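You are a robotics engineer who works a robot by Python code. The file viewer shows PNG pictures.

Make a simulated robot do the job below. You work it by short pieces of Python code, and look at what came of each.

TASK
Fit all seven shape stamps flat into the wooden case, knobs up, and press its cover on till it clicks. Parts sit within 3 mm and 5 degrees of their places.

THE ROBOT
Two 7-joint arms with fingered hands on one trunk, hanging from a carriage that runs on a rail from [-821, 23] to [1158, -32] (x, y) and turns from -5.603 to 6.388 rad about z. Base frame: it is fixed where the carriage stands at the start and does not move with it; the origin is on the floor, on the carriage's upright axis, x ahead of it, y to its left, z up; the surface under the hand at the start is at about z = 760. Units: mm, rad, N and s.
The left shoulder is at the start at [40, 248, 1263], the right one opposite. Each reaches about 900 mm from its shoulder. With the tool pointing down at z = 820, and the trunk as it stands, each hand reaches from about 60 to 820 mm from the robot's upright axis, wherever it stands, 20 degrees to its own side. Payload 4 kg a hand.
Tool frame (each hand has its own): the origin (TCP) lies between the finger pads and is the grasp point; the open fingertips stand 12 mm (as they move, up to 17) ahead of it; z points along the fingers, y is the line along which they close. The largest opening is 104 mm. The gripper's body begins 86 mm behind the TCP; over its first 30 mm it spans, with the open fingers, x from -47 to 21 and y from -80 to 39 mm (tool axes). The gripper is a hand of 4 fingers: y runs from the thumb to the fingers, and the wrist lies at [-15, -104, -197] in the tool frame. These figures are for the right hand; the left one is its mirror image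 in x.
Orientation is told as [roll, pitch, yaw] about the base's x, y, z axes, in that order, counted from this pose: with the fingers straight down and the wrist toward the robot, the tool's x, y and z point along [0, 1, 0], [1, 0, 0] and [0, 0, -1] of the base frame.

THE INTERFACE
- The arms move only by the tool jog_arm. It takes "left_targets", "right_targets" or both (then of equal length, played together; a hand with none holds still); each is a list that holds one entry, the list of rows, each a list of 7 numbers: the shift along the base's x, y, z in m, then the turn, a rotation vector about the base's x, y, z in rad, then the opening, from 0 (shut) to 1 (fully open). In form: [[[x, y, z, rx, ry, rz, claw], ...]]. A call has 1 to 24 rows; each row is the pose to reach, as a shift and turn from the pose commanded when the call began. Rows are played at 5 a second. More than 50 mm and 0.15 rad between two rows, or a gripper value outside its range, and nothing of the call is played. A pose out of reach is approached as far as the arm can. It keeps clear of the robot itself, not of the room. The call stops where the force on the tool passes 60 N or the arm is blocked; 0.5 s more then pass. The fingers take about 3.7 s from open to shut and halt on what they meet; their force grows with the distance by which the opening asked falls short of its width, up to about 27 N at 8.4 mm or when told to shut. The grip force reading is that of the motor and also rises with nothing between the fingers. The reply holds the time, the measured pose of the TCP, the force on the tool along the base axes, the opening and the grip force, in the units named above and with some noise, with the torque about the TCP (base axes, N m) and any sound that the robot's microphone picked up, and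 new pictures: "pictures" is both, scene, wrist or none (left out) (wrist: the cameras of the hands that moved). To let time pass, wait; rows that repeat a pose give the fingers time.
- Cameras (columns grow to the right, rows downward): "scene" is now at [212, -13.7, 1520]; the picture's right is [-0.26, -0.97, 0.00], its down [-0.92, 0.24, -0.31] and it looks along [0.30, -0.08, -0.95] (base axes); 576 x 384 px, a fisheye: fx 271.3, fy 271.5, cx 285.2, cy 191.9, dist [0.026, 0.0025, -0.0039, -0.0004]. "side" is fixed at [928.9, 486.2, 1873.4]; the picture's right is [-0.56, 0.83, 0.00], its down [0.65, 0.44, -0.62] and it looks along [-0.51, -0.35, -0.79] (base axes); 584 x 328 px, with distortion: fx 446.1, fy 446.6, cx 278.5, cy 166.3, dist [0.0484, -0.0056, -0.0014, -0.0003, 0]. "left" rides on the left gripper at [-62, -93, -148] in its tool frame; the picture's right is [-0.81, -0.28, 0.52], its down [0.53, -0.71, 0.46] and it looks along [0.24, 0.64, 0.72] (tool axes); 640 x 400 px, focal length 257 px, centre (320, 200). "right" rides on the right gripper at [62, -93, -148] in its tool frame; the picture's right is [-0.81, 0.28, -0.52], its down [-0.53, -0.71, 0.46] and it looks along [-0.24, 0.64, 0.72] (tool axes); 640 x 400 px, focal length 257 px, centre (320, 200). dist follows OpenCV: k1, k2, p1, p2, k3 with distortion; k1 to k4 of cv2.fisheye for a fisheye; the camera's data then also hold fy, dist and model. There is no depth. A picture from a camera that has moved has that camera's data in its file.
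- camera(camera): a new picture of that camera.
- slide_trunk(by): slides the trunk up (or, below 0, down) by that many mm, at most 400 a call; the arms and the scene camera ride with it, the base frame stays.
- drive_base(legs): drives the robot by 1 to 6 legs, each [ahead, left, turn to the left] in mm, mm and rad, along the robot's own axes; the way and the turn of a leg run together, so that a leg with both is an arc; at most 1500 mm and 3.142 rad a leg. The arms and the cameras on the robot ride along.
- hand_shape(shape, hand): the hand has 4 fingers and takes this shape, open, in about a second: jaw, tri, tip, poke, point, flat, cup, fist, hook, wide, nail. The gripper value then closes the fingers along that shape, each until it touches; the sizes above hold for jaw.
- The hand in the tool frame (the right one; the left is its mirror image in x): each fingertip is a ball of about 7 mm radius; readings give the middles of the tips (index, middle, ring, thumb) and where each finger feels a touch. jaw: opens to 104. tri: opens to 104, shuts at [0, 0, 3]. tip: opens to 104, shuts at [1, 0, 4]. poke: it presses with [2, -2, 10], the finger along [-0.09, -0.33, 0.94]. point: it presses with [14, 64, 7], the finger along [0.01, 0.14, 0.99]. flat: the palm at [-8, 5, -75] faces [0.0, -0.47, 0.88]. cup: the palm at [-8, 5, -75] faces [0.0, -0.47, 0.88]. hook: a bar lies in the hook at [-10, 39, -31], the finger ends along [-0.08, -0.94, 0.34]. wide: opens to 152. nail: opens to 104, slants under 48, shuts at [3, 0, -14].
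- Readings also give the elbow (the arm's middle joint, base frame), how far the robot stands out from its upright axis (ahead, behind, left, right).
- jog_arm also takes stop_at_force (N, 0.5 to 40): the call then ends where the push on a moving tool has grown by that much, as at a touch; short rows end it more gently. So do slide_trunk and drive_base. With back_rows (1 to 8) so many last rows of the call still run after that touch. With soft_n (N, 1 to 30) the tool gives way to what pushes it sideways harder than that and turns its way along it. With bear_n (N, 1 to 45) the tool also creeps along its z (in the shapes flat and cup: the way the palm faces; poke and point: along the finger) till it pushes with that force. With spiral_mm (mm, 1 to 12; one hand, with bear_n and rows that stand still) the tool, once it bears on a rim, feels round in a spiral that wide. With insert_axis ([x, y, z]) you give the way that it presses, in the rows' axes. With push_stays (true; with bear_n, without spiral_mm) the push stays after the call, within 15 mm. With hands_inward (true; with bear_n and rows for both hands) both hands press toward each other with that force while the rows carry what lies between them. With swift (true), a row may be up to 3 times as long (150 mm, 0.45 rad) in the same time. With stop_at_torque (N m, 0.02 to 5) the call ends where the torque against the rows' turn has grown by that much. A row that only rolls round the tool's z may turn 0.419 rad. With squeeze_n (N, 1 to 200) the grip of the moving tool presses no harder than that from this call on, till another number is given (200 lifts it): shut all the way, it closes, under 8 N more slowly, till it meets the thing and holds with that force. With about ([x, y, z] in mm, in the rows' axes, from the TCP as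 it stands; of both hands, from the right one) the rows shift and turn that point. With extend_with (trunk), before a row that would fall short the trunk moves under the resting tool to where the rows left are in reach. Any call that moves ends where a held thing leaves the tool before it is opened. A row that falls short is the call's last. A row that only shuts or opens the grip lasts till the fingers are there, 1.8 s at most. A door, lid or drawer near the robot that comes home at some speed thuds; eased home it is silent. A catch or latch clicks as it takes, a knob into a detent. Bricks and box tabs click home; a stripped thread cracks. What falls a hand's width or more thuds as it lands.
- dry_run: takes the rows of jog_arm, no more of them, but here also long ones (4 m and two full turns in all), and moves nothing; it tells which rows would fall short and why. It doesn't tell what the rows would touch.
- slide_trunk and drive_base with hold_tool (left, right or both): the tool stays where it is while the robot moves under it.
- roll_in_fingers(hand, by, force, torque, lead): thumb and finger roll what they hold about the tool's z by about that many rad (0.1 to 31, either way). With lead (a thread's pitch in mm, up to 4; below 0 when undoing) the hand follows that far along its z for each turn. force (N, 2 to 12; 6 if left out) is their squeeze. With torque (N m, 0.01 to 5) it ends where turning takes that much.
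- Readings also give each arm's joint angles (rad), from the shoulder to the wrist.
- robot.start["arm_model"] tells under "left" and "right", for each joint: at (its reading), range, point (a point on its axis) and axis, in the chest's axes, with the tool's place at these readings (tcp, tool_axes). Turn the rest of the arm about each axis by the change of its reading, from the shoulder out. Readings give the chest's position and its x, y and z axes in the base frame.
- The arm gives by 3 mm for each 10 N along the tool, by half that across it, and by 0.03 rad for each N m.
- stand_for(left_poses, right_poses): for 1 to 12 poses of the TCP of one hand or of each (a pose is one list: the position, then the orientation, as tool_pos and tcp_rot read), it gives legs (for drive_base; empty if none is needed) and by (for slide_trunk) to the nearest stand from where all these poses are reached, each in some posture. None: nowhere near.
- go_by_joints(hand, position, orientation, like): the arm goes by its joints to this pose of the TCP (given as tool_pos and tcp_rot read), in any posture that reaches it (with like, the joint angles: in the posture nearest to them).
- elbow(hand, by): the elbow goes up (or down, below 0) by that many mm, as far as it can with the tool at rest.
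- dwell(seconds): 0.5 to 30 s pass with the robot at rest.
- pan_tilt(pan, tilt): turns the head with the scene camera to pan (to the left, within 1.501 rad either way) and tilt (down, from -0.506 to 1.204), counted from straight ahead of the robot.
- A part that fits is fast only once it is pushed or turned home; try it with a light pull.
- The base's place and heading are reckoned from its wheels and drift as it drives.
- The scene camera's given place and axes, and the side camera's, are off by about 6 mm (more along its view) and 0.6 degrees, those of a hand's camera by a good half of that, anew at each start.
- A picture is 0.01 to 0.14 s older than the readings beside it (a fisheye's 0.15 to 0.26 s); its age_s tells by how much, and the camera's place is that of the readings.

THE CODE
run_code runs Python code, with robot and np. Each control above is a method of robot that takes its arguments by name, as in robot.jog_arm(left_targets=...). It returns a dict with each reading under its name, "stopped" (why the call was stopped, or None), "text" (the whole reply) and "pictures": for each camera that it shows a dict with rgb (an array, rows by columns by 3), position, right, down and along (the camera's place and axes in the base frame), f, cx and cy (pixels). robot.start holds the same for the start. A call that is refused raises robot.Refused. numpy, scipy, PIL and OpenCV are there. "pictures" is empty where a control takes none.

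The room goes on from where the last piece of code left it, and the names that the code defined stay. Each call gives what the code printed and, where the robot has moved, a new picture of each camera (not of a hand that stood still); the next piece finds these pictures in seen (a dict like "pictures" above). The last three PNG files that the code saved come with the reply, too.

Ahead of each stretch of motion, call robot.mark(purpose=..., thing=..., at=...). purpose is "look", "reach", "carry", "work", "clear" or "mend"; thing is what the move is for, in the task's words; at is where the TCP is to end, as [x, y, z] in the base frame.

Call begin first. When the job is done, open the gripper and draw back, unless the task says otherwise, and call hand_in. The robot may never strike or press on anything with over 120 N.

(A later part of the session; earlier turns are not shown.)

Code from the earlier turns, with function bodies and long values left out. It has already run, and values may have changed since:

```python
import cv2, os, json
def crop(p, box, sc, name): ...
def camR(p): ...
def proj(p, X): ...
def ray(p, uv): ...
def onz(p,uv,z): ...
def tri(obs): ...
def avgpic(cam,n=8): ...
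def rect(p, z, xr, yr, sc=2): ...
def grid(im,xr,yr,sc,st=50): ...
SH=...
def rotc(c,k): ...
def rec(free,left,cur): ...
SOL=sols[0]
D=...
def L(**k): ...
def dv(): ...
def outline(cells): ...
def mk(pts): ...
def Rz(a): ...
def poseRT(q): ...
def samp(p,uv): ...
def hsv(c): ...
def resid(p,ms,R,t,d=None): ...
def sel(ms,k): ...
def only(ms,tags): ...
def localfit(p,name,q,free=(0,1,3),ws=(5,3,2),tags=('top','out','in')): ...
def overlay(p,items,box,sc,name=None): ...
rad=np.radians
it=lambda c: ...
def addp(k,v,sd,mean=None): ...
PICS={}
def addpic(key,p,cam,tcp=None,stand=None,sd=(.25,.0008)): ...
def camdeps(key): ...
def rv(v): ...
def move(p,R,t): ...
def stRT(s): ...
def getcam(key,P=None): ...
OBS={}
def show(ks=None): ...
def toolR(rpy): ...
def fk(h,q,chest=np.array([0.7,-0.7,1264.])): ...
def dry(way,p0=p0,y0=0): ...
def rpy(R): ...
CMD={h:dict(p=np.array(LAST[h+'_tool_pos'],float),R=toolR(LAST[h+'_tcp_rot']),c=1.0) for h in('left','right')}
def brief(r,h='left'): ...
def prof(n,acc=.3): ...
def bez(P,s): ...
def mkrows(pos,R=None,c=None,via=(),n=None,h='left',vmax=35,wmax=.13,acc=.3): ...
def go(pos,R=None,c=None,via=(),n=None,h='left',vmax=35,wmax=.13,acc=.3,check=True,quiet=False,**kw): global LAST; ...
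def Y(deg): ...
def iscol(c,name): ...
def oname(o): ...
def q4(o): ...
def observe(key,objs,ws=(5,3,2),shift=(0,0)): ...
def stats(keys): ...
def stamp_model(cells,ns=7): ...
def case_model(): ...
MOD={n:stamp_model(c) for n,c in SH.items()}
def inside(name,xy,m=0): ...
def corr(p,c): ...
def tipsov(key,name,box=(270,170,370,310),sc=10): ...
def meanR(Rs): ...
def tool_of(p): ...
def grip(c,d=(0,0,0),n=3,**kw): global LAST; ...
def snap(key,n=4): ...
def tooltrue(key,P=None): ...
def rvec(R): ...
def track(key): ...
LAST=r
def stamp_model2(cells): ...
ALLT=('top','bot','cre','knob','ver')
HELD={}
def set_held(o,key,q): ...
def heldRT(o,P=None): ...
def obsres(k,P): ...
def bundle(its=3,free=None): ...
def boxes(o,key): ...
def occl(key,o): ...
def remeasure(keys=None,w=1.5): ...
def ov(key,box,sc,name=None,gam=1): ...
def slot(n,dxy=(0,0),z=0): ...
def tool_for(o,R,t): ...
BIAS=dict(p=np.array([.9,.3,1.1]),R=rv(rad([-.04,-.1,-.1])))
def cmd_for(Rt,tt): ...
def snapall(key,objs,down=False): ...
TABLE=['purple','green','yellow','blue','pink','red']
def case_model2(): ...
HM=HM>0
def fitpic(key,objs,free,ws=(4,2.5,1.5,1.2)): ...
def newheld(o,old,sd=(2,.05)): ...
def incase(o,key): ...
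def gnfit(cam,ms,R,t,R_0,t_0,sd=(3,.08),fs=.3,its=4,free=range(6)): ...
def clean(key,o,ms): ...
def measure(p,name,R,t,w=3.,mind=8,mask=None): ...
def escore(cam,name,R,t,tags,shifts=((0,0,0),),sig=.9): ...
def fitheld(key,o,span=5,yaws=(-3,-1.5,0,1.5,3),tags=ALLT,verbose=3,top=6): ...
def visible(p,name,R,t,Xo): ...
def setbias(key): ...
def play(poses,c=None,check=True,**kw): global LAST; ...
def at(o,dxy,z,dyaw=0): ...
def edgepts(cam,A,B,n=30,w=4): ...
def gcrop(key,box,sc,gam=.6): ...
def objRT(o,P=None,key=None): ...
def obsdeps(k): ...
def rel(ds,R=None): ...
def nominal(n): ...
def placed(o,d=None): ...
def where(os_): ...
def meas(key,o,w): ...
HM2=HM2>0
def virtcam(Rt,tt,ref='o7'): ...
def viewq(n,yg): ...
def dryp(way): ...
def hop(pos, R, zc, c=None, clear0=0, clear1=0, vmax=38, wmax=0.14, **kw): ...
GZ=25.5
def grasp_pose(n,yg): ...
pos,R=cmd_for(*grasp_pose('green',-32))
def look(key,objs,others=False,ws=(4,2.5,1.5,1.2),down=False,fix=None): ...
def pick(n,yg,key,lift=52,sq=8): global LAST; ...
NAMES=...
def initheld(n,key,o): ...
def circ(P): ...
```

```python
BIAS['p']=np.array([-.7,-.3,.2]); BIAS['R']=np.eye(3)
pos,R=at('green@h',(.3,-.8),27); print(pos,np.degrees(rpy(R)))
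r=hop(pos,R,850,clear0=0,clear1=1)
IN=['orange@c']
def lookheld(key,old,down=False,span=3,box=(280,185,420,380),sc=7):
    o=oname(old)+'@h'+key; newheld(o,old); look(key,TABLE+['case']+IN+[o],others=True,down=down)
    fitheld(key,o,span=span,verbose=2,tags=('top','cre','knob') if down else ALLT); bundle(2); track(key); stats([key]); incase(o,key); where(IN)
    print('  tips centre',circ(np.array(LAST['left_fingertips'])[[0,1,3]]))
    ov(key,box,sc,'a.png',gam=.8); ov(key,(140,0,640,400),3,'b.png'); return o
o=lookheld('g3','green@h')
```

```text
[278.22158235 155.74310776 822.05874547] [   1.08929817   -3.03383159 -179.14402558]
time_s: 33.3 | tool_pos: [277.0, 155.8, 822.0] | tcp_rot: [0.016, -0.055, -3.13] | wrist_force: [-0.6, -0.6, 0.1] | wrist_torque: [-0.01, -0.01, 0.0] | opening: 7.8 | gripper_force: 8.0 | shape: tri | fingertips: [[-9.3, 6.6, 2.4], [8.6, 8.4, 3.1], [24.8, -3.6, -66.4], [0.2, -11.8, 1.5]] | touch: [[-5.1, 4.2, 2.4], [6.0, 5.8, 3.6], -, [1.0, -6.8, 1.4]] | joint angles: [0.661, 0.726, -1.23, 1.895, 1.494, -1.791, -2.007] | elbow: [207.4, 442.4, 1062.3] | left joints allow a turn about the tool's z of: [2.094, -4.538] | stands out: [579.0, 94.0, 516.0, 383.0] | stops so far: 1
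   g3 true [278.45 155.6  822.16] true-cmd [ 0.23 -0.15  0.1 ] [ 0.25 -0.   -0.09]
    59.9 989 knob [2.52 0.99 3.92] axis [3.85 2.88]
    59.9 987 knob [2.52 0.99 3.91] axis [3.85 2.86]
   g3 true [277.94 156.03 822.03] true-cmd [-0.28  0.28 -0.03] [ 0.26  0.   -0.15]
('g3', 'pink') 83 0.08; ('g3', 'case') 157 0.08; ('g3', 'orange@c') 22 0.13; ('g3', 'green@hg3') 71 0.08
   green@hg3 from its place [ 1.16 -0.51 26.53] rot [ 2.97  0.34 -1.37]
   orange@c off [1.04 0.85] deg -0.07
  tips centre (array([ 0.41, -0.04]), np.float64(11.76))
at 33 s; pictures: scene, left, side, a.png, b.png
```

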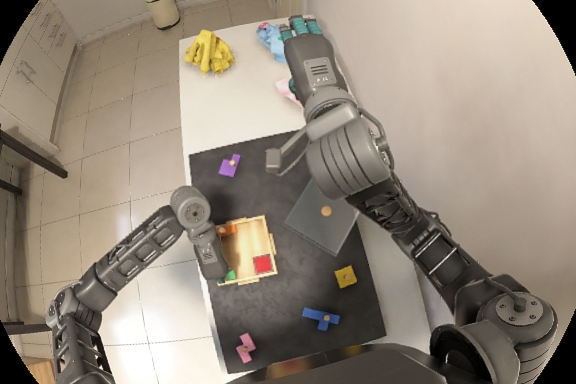

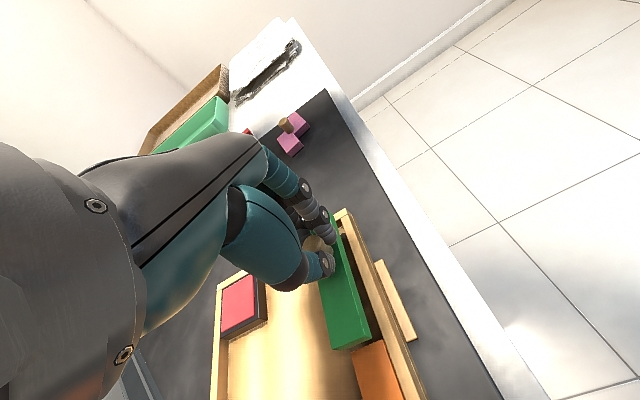

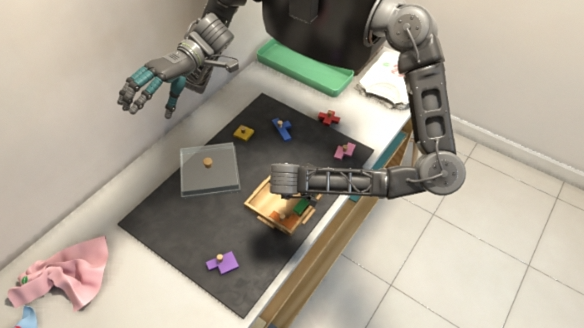

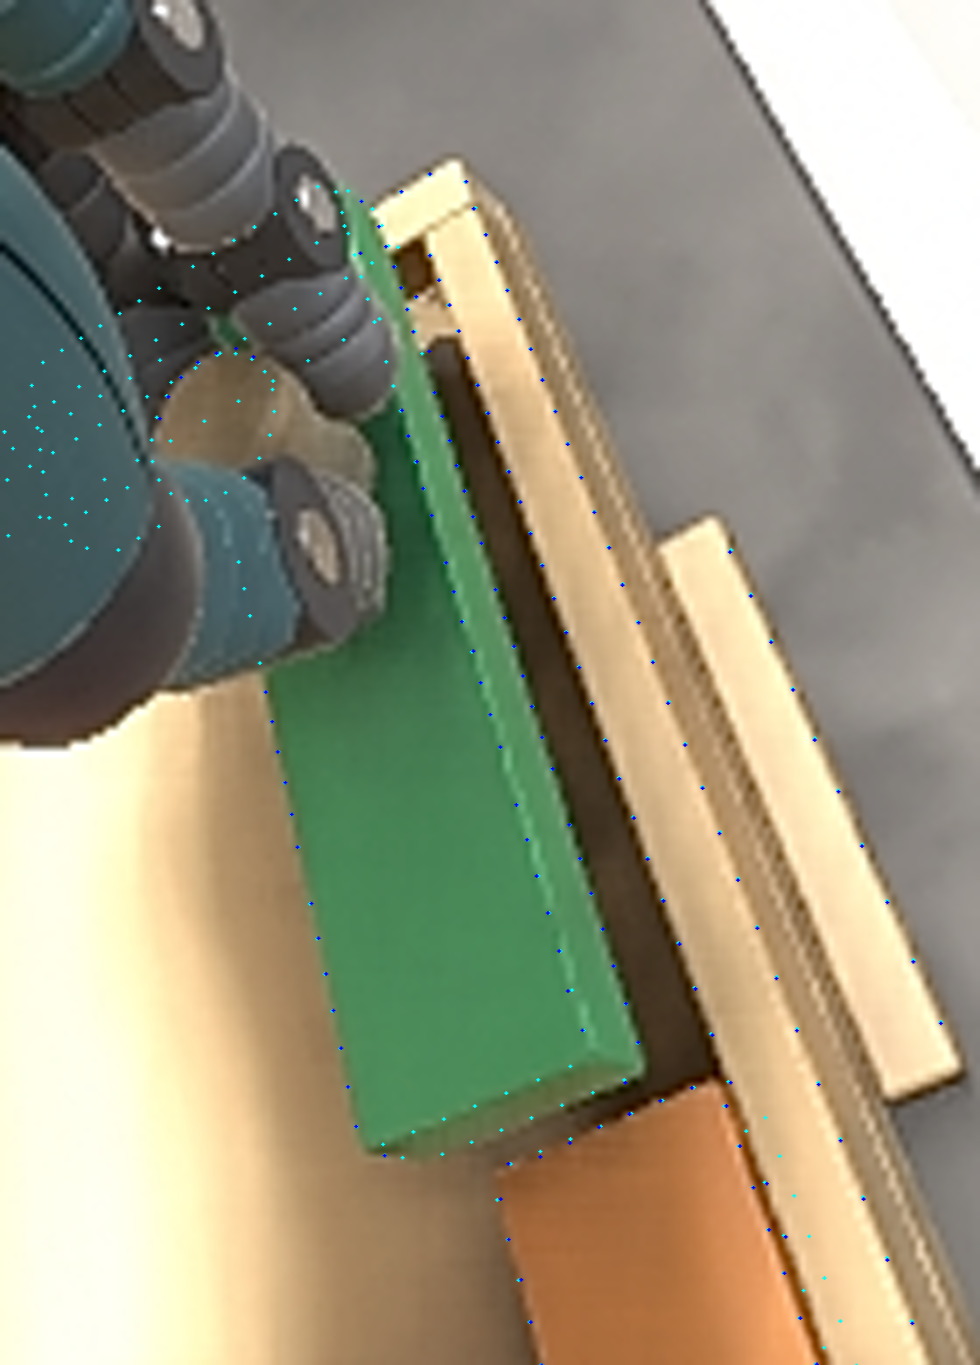

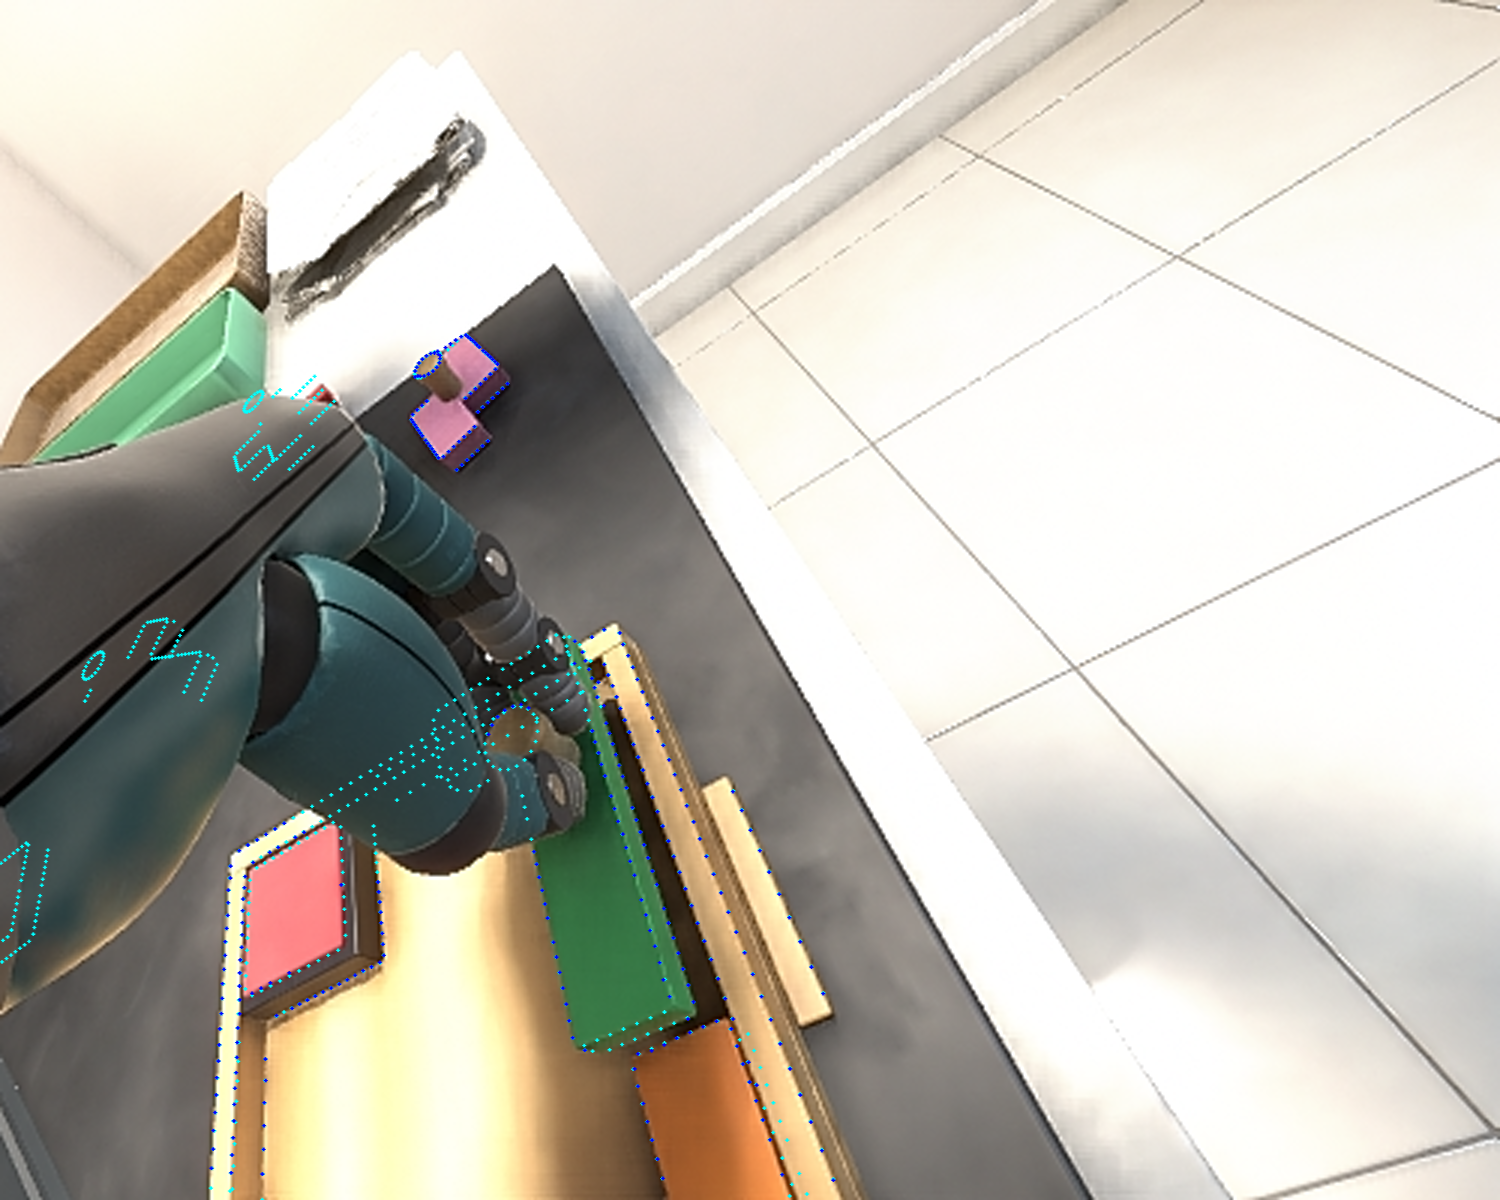

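```python
setbias('g3')
r=play([at(o,(.2,-.7),z) for z in(26,24,20.5,16.5,12.5,9.5)],stop_at_force=3)
o=lookheld('g4',o,down=True)
```

```text
time_s: 34.8 | tool_pos: [277.2, 157.2, 804.8] | tcp_rot: [0.068, -0.047, -3.107] | wrist_force: [-0.1, 0.8, -1.5] | wrist_torque: [-0.01, 0.0, -0.01] | opening: 7.8 | gripper_force: 8.3 | shape: tri | fingertips: [[-9.3, 6.6, 2.4], [8.6, 8.4, 3.1], [24.8, -3.6, -66.4], [0.2, -11.8, 1.5]] | touch: [[-5.4, 4.2, 2.9], [6.4, 5.4, 2.0], -, [1.1, -7.7, 1.3]] | joint angles: [0.623, 0.75, -1.22, 1.88, 1.48, -1.723, -2.066] | elbow: [197.2, 447.9, 1064.4] | left joints allow a turn about the tool's z of: [2.094, -4.712] | stands out: [579.0, 94.0, 524.0, 383.0] | stops so far: 1
   g4 true [276.46 156.92 804.49] true-cmd [-0.64  0.13 -0.41] [ 0.26 -0.22 -0.02]
    44.7 562 knob [1.56 0.46 2.49] axis [1.36 2.13]
    44.7 562 knob [1.56 0.46 2.49] axis [1.36 2.13]
   g4 true [276.64 157.28 804.4 ] true-cmd [-0.46  0.49 -0.51] [ 0.24 -0.2  -0.04]
('g4', 'pink') 82 0.09; ('g4', 'case') 125 0.10; ('g4', 'orange@c') 13 0.12; ('g4', 'green@hg4') 48 0.07
   green@hg4 from its place [-0.1  -0.59  9.57] rot [-2.55  0.42  0.07]
   orange@c off [1.07 0.81] deg -0.09
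  tips centre (array([ 0.41, -0.04]), np.float64(11.76))
at 35 s; pictures: scene, left, side, a.png, b.png
```

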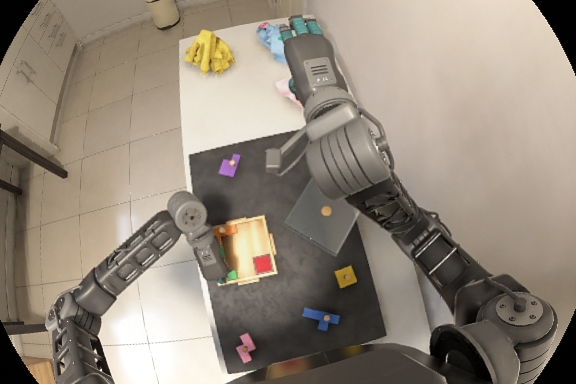

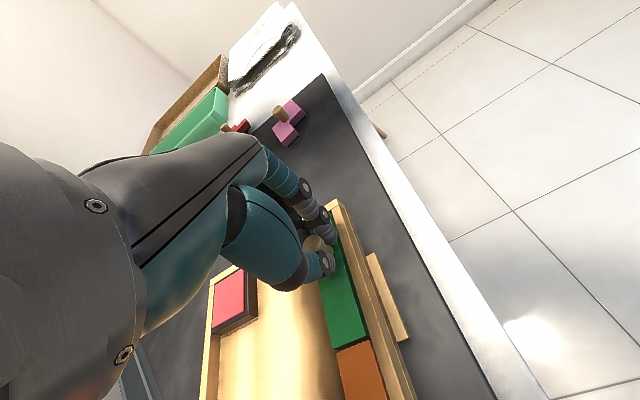

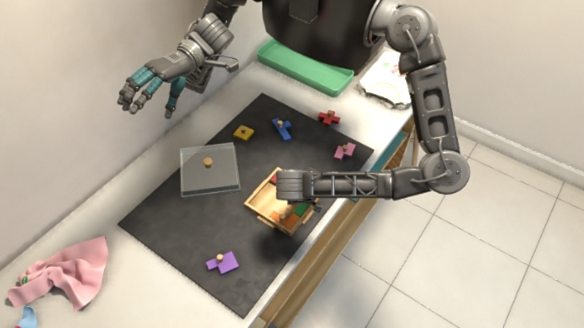

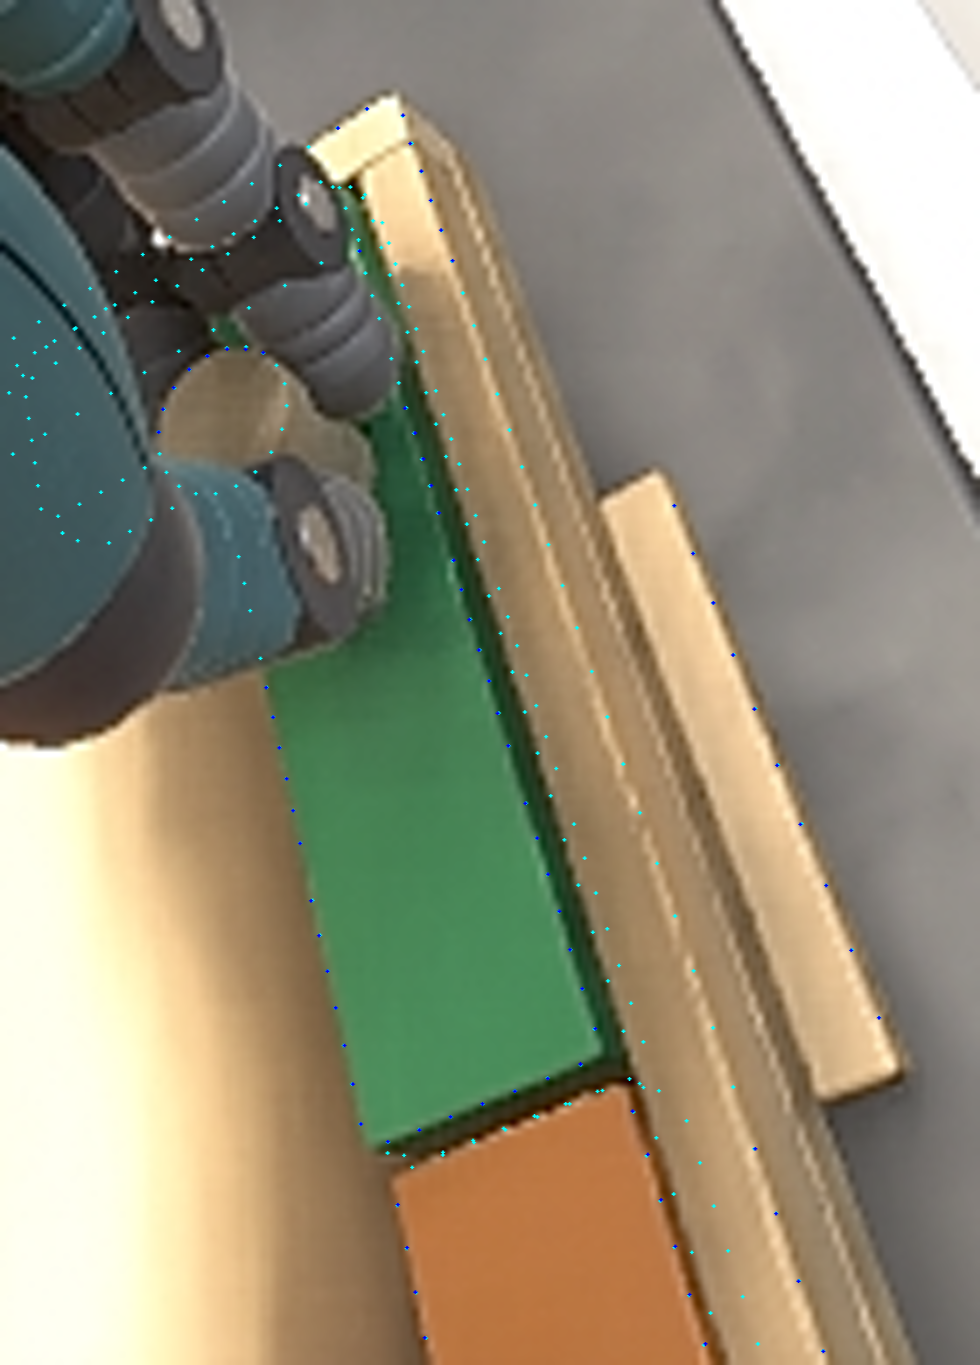

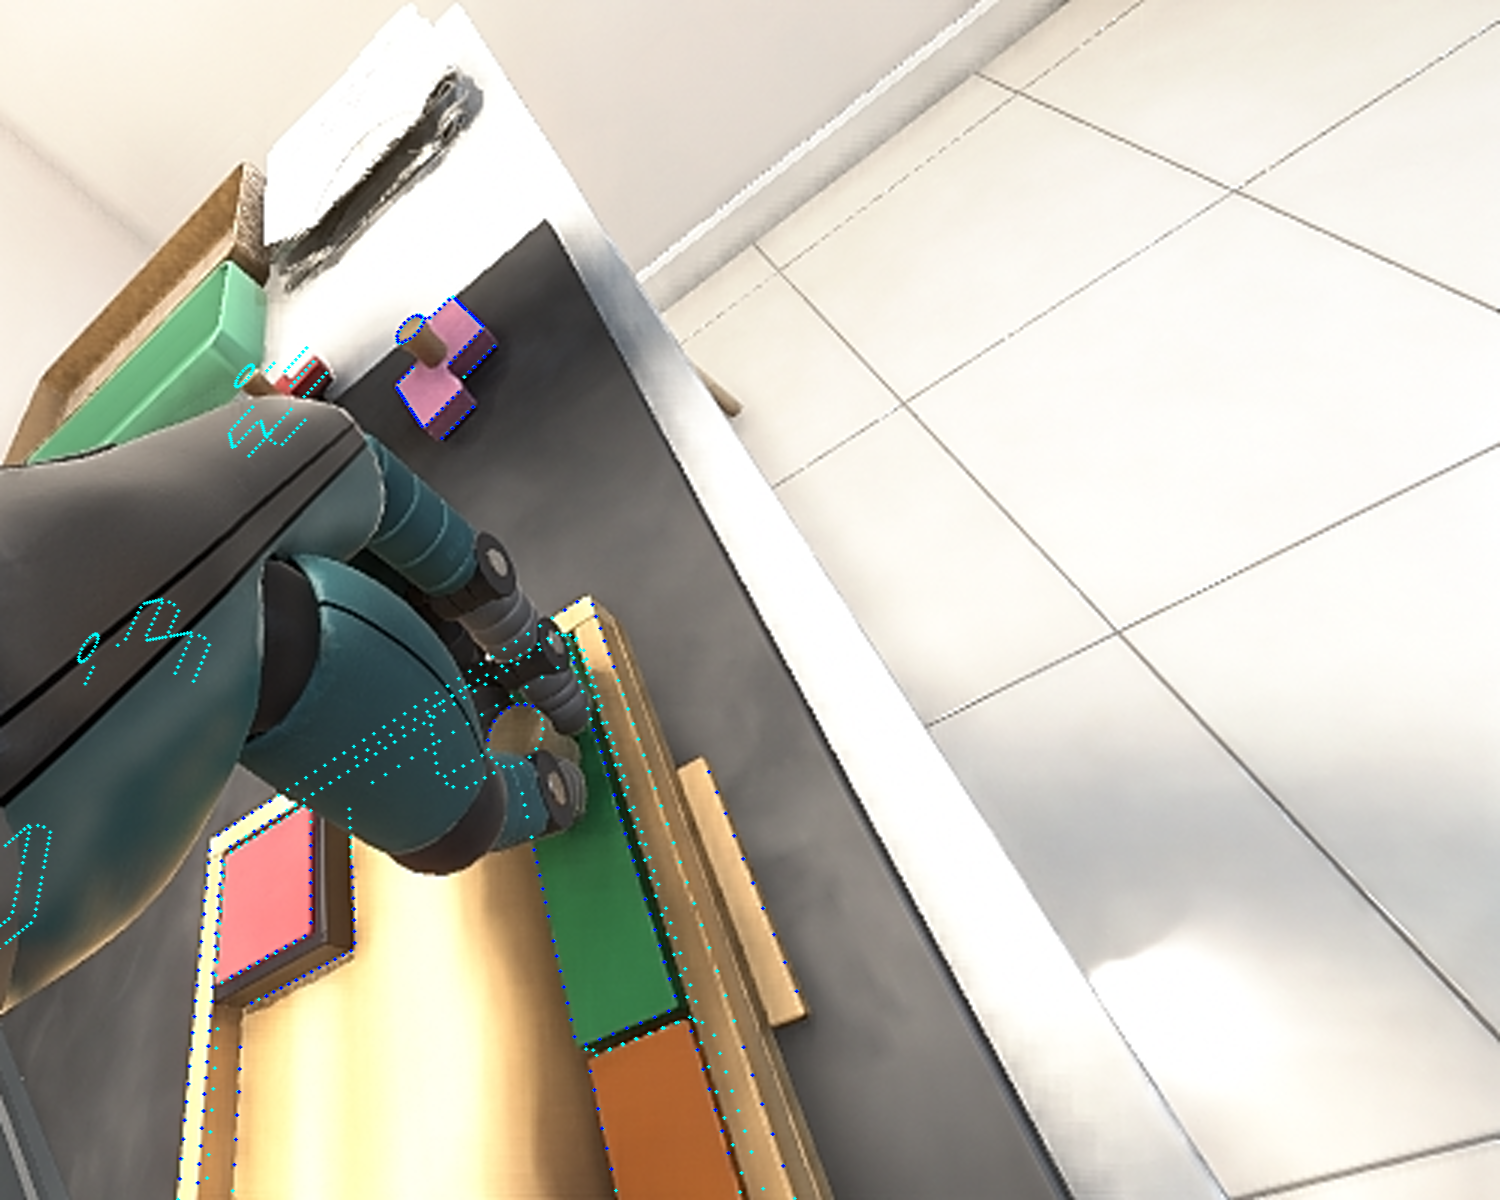

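```python
def boxes(o,key):
    R,t=objRT(o,key=key); out=[]; zl=7 if PICS[key].get('down') else -1
    for a,b in SH[oname(o)]:
        out.append(np.array([[(a+i)*25-np.sign(i)*.4,(b+j)*25-np.sign(j)*.4,z] for i in(-.5,.5) for j in(-.5,.5) for z in(zl,D['th'])])@R.T+t)
    an=np.linspace(0,6.28,12); out.append(np.array([[8*np.cos(a),8*np.sin(a),z] for a in an for z in(D['th'],D['kh']+1)])@R.T+t)
    return out
def release(n,key,c=.3):
    robot.mark(purpose='clear',thing=NAMES[n],at=(CMD['left']['p']+[0,0,35]).tolist())
    grip(c,n=3); placed(n+'@c'); IN.append(n+'@c')
    look(key,TABLE+['case']+IN,others=True,fix=TABLE+['case']+IN[:-1]); fitpic(key,[n+'@c'],['o_'+n+'@c'],ws=(2.5,1.5,1.2)); bundle(2); stats([key]); where(IN); show(['rest','o_case'])
    ov(key,(260,150,440,390),6,'a.png',gam=.8)
setbias('g4')
r=play([at(o,(-.5,.2),9.2),at(o,(-.9,.9),8.6)],check=False)
release('green','g5')
```

```text
time_s: 35.5 | tool_pos: [275.9, 157.1, 804.7] | tcp_rot: [0.025, -0.036, -3.105] | wrist_force: [-0.5, 0.1, 1.0] | wrist_torque: [-0.02, 0.0, -0.01] | opening: 7.8 | gripper_force: 8.0 | shape: tri | fingertips: [[-9.1, 5.6, 2.7], [8.6, 8.4, 3.1], [24.8, -3.6, -66.4], [0.2, -11.8, 1.5]] | touch: [[-5.3, 3.4, 2.8], [5.6, 5.1, 3.8], -, [1.2, -7.1, 2.0]] | joint angles: [0.632, 0.738, -1.236, 1.883, 1.454, -1.738, -2.026] | elbow: [201.2, 444.2, 1060.9] | left joints allow a turn about the tool's z of: [2.094, -4.712] | stands out: [579.0, 94.0, 520.0, 383.0] | stops so far: 1
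time_s: 37.4 | tool_pos: [276.5, 157.6, 802.6] | tcp_rot: [0.025, -0.033, -3.104] | wrist_force: [0.7, 0.5, 1.2] | mean force: [0.07, 0.01, 1.11] | wrist_torque: [0.01, -0.05, 0.03] | opening: 35.1 | gripper_force: 0.0 | shape: tri | fingertips: [[-9.2, 22.9, 4.3], [9.4, 22.4, 3.6], [25.0, -7.0, -56.4], [-0.2, -27.4, 3.2]] | touch: [-, -, -, [-3.5, -31.5, 12.2]] | joint angles: [0.632, 0.738, -1.236, 1.885, 1.454, -1.738, -2.025] | elbow: [201.2, 444.2, 1060.9] | left joints allow a turn about the tool's z of: [2.094, -4.712] | stands out: [579.0, 94.0, 520.0, 383.0] | stops so far: 1
   g5 true [276.36 158.52 803.91] true-cmd [ 0.21  1.23 -0.13] [ 0.17 -0.46  0.01]
('g5', 'pink') 84 0.06; ('g5', 'case') 154 0.11; ('g5', 'orange@c') 20 0.06; ('g5', 'green@c') 52 0.25
   orange@c off [1.05 0.85] deg -0.1
   green@c off [-0.8   1.71] deg -0.97
rest [8.05] +- [0.19]
o_case [311.7  91.6  -1.5] +- [0.23 0.24 0.09]
at 37 s; pictures: scene, left, side, a.png
```

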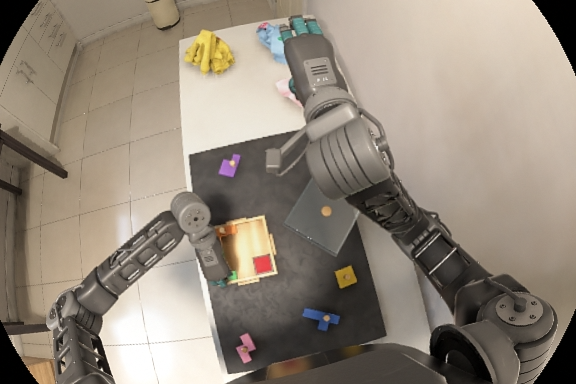

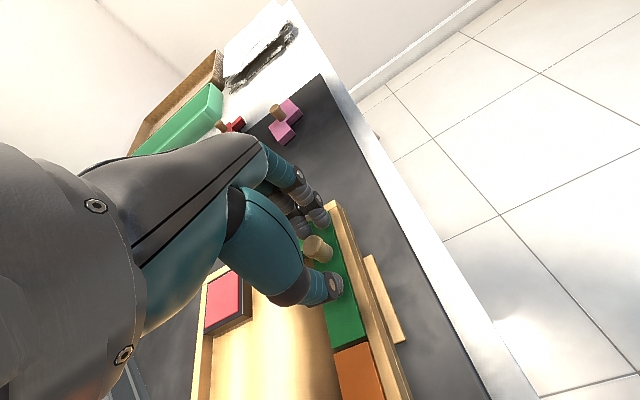

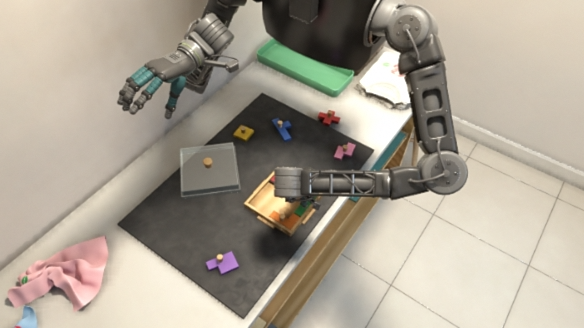

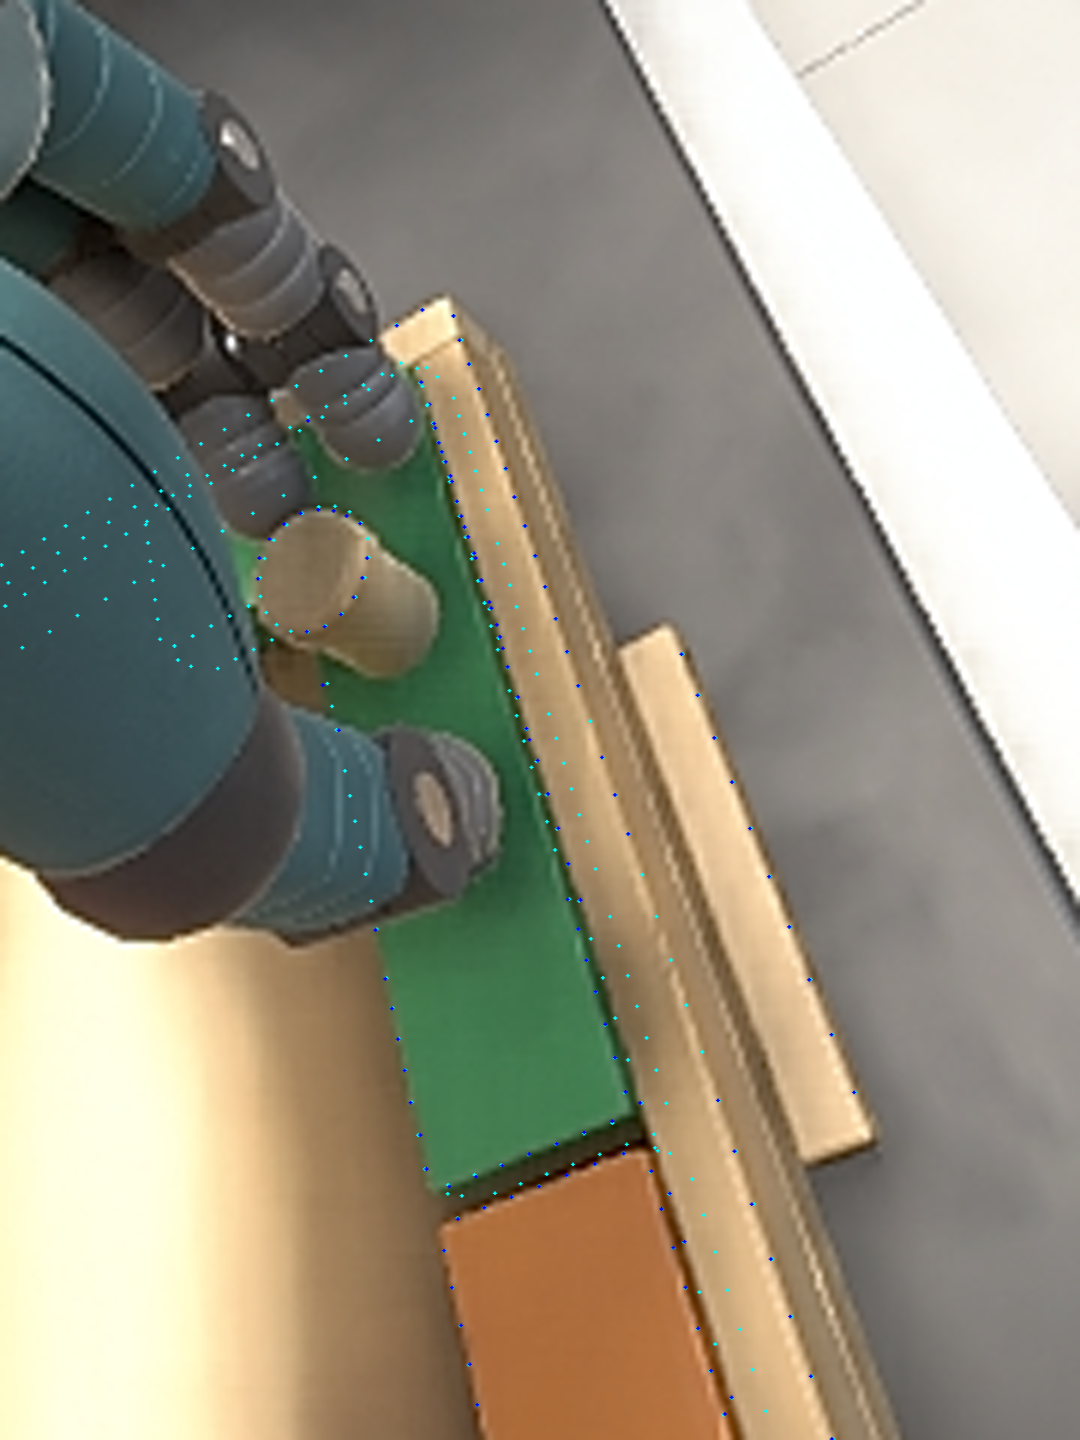

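```python
def meas(key,o,w):
    cam=getcam(key); cam['held']=o in HELD; cam['incase']='@c' in o or (PICS[key].get('down') and o in HELD)
    ms=clean(key,o,measure(cam,oname(o),*objRT(o,key=key),w=w,mask=occl(key,o)))
    occ=set().union(*[SOL[oname(o2)][0] for o2 in PICS[key].get('objs',[]) if o2!=o and oname(o2) in SH and ('@c' in o2 or (o2 in HELD and PICS[key].get('down')))])
    if (cam['incase'] or o=='case') and len(ms['idx']):
        m=MOD[oname(o)]; i=ms['idx']; tag=m['tag'][i]; R,t=objRT(o,key=key); Rc,tc=objRT('case'); X0=(m['A'][i]@dv())@R.T+t
        if o=='case':
            X=m['A'][i]@dv(); ij=np.clip(np.floor(X[:,:2]/25+3).astype(int),0,5)
            ij=np.where(np.isin(tag,['pb','pt'])[:,None],np.floor((X-5*m['N'][i])[:,:2]/25+3).astype(int),ij)
            ms=sel(ms,~(np.isin(tag,['in','flo','pb','pt'])&np.array([(a,b) in occ for a,b in ij])))
        else:
            X=(X0+m['N'][i]@R.T*5-tc)@Rc; ij=np.floor(X[:,:2]/25+3).astype(int)
            fr=np.array([0<=a<6 and 0<=b<6 and not(a<2 and b<2) and (a,b) not in occ for a,b in ij])
            nn=proj(cam,X0+m['N'][i]@R.T)-proj(cam,X0); nn/=np.linalg.norm(nn,axis=1)[:,None]
            dark=samp(cam,ms['uv']+1.5*nn).sum(1)<.6*samp(cam,ms['uv']-2.5*nn).sum(1)
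            ms=sel(ms,(tag=='knob')|(np.isin(tag,['top','cre'])&(fr|dark|bool(cam.get('model')))))
    if len(ms['idx'])>=6: OBS[key,o]=ms
    else: OBS.pop((key,o),None)
for w in(1.5,1.2): remeasure(['o7','g3','g4','g5'],w); bundle(2)
where(IN); show(['rest'])
GZ=26.3
BIAS['p']=np.array([-.5,-1.0,0]); BIAS['R']=np.eye(3)
pos,R=cmd_for(*grasp_pose('purple',-20))
robot.mark(purpose='reach',thing=NAMES['purple'],at=pos.tolist())
r=hop(pos,R,838,c=.33,clear0=2,clear1=1,wmax=.148)
look('v1',TABLE+['case']+IN,others=True); bundle(2); stats(['v1']); track('v1')
print('to go',(grasp_pose('purple',-20)[1]-tooltrue('v1')[1]).round(2))
ov('v1',(220,100,640,400),3.5,'a.png');ov('v1scene',(195,195,295,295),10,'c.png');
```

```text
orange@c off [1.08 0.87] deg -0.08
   green@c off [-0.76  1.17] deg -0.3
rest [8.04] +- [0.19]
time_s: 42.7 | tool_pos: [570.7, 62.1, 799.1] | tcp_rot: [-0.003, 0.004, -0.35] | wrist_force: [0.3, 0.2, -0.3] | wrist_torque: [-0.04, -0.02, 0.0] | opening: 35.3 | gripper_force: 0.1 | shape: tri | fingertips: [[-9.0, 22.8, 3.0], [9.2, 24.6, 4.1], [25.0, -7.0, -56.4], [0.0, -25.7, 3.0]] | joint angles: [0.51, 0.36, -0.848, 1.527, 0.332, -1.042, 0.475] | elbow: [208.5, 340.8, 998.2] | left joints allow a turn about the tool's z of: [1.92, -2.269] | stands out: [634.0, 94.0, 422.0, 383.0] | stops so far: 1
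   v1 true [569.37  61.4  797.95] true-cmd [-0.15 -0.67 -0.54] [-0.05  0.34 -0.21]
('v1', 'purple') 89 0.11
   v1 true [569.5   61.36 797.93] true-cmd [-0.03 -0.71 -0.56] [-0.06  0.34 -0.21]
to go [-0.37 -0.34  0.31]
at 43 s; pictures: scene, left, side, a.png, c.png
```

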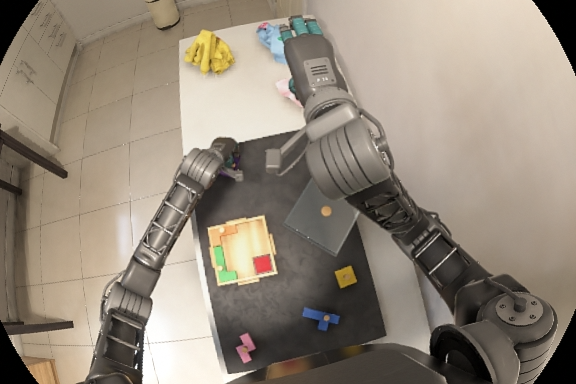

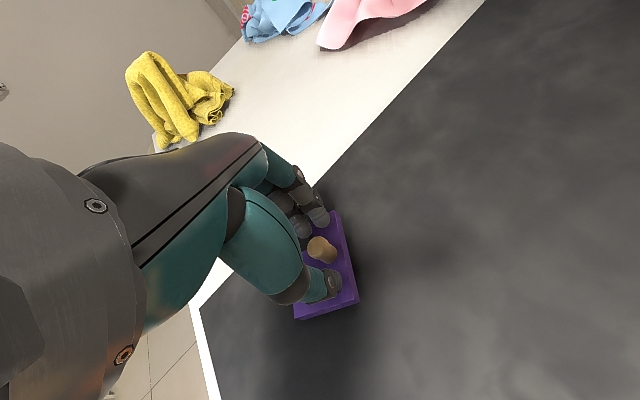

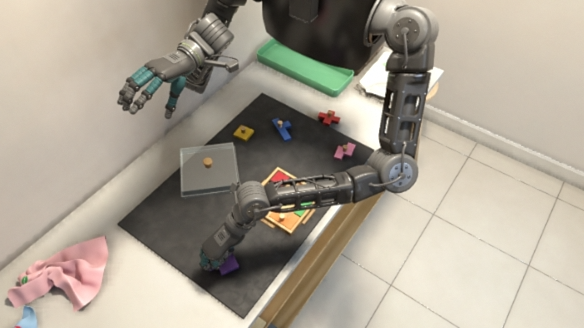

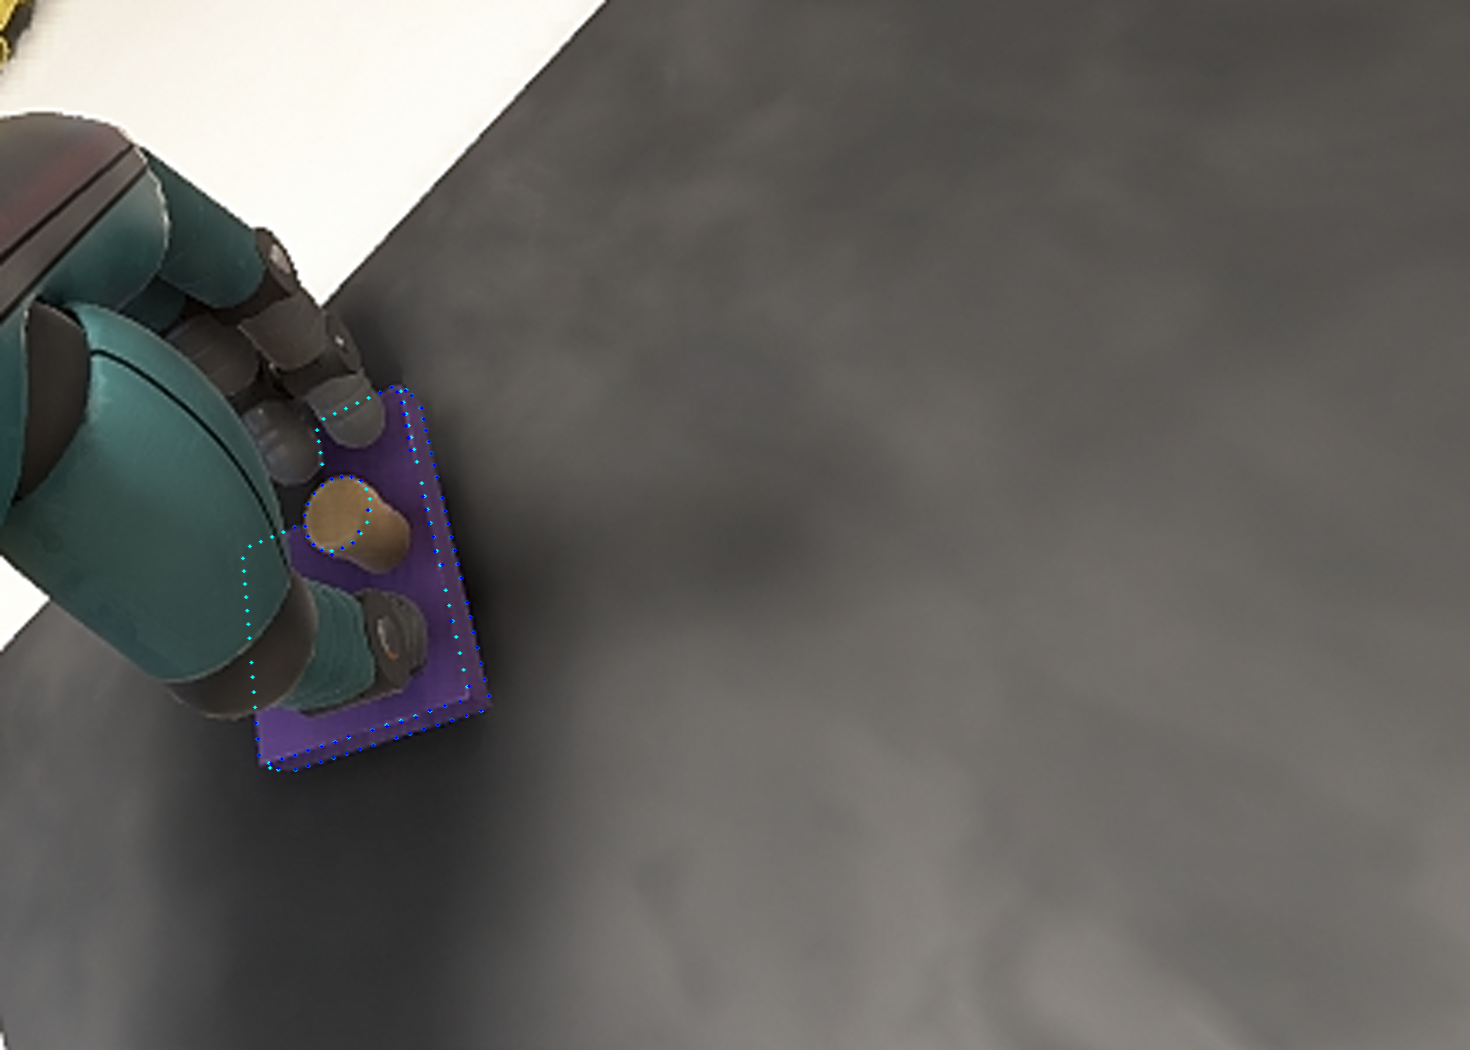

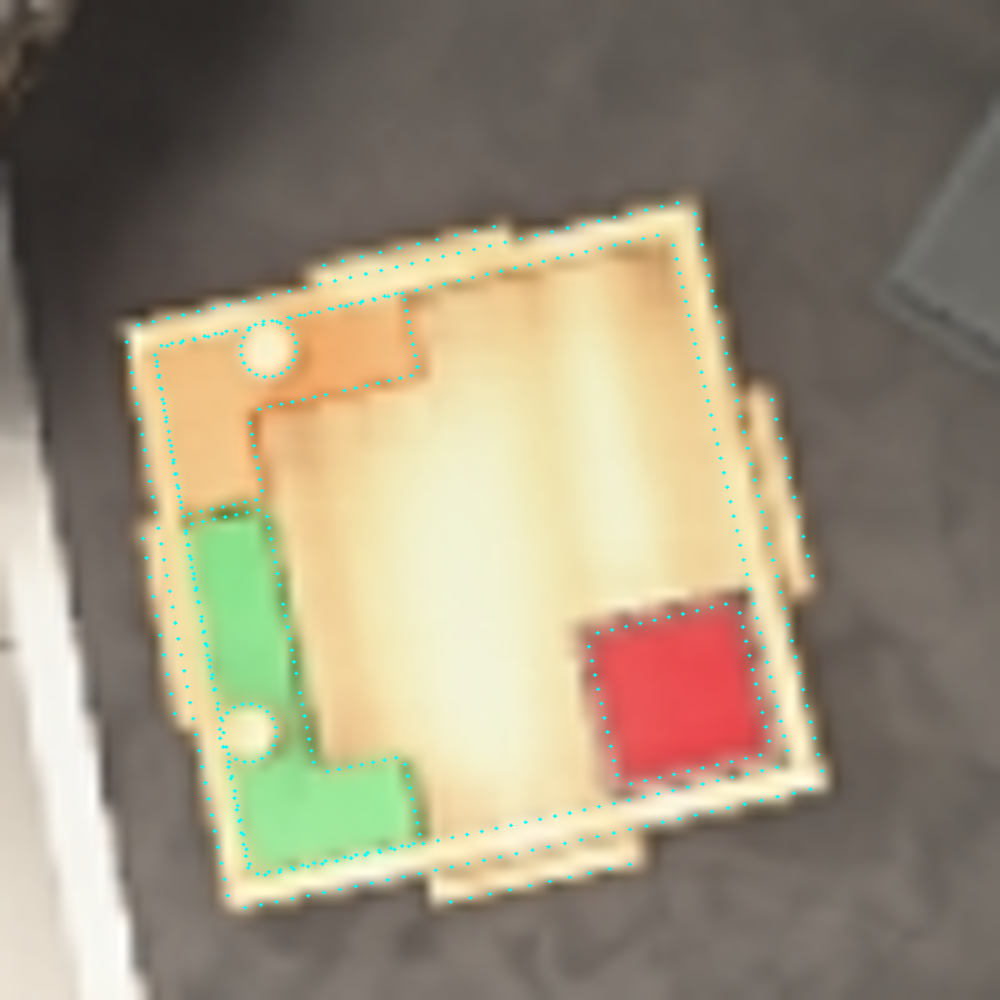

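```python
pick('purple',-20,'v1',lift=54); TABLE.remove('purple')
initheld('purple','v1','purple@h'); look('v2',TABLE+['purple@h']); fitheld('v2','purple@h',yaws=(-6,-4,-2,0,2,4,6)); stats(['v2']); print(circ(np.array(LAST['left_fingertips'])[[0,1,3]]))
ov('v2',(280,195,400,340),8,'a.png',gam=.7);
```

```text
time_s: 45.2 | tool_pos: [569.0, 61.3, 799.1] | tcp_rot: [-0.001, 0.002, -0.351] | wrist_force: [-0.1, -0.2, 0.0] | mean force: [-0.15, -0.06, -0.09] | wrist_torque: [0.0, -0.01, 0.01] | opening: 7.2 | gripper_force: 8.4 | shape: tri | fingertips: [[-9.6, 8.5, 4.3], [9.1, 11.3, 4.3], [26.0, -5.5, -65.5], [0.0, -11.0, 2.0]] | touch: [[-4.8, 5.4, 2.5], [6.1, 7.5, 2.1], -, [-0.6, -6.4, 0.7]] | joint angles: [0.508, 0.358, -0.848, 1.529, 0.33, -1.042, 0.475] | elbow: [208.5, 340.8, 998.2] | left joints allow a turn about the tool's z of: [1.92, -2.269] | stands out: [623.0, 94.0, 422.0, 383.0] | stops so far: 1
time_s: 47.0 | tool_pos: [568.2, 61.1, 852.9] | tcp_rot: [-0.001, 0.002, -0.351] | wrist_force: [-0.4, -0.5, 0.5] | wrist_torque: [0.01, 0.03, 0.0] | opening: 6.9 | gripper_force: 7.8 | shape: tri | fingertips: [[-9.6, 8.5, 4.3], [9.1, 11.3, 4.3], [24.8, -4.1, -66.1], [0.0, -11.0, 2.0]] | touch: [[-5.2, 5.3, 2.4], [6.4, 7.2, 1.9], -, [0.0, -5.6, 1.1]] | joint angles: [0.543, 0.382, -0.815, 1.651, 0.37, -1.175, 0.476] | elbow: [219.0, 347.6, 1010.3] | left joints allow a turn about the tool's z of: [2.269, -1.92] | stands out: [622.0, 94.0, 428.0, 383.0] | stops so far: 1
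   v2 true [568.07  62.74 852.39] true-cmd [-1.08  1.01 -0.41] [-0.18  0.28 -0.26]
    57.0 832 knob [2.28 1.78 5.01] axis [0.6  4.92]
    56.9 831 knob [2.27 1.78 5.  ] axis [0.6  4.91]
    56.9 831 knob [2.27 1.78 5.  ] axis [0.6  4.91]
('v2', 'purple@h') 77 0.13
(array([0.99, 1.6 ]), np.float64(12.64))
at 47 s; pictures: scene, left, side, a.png
```

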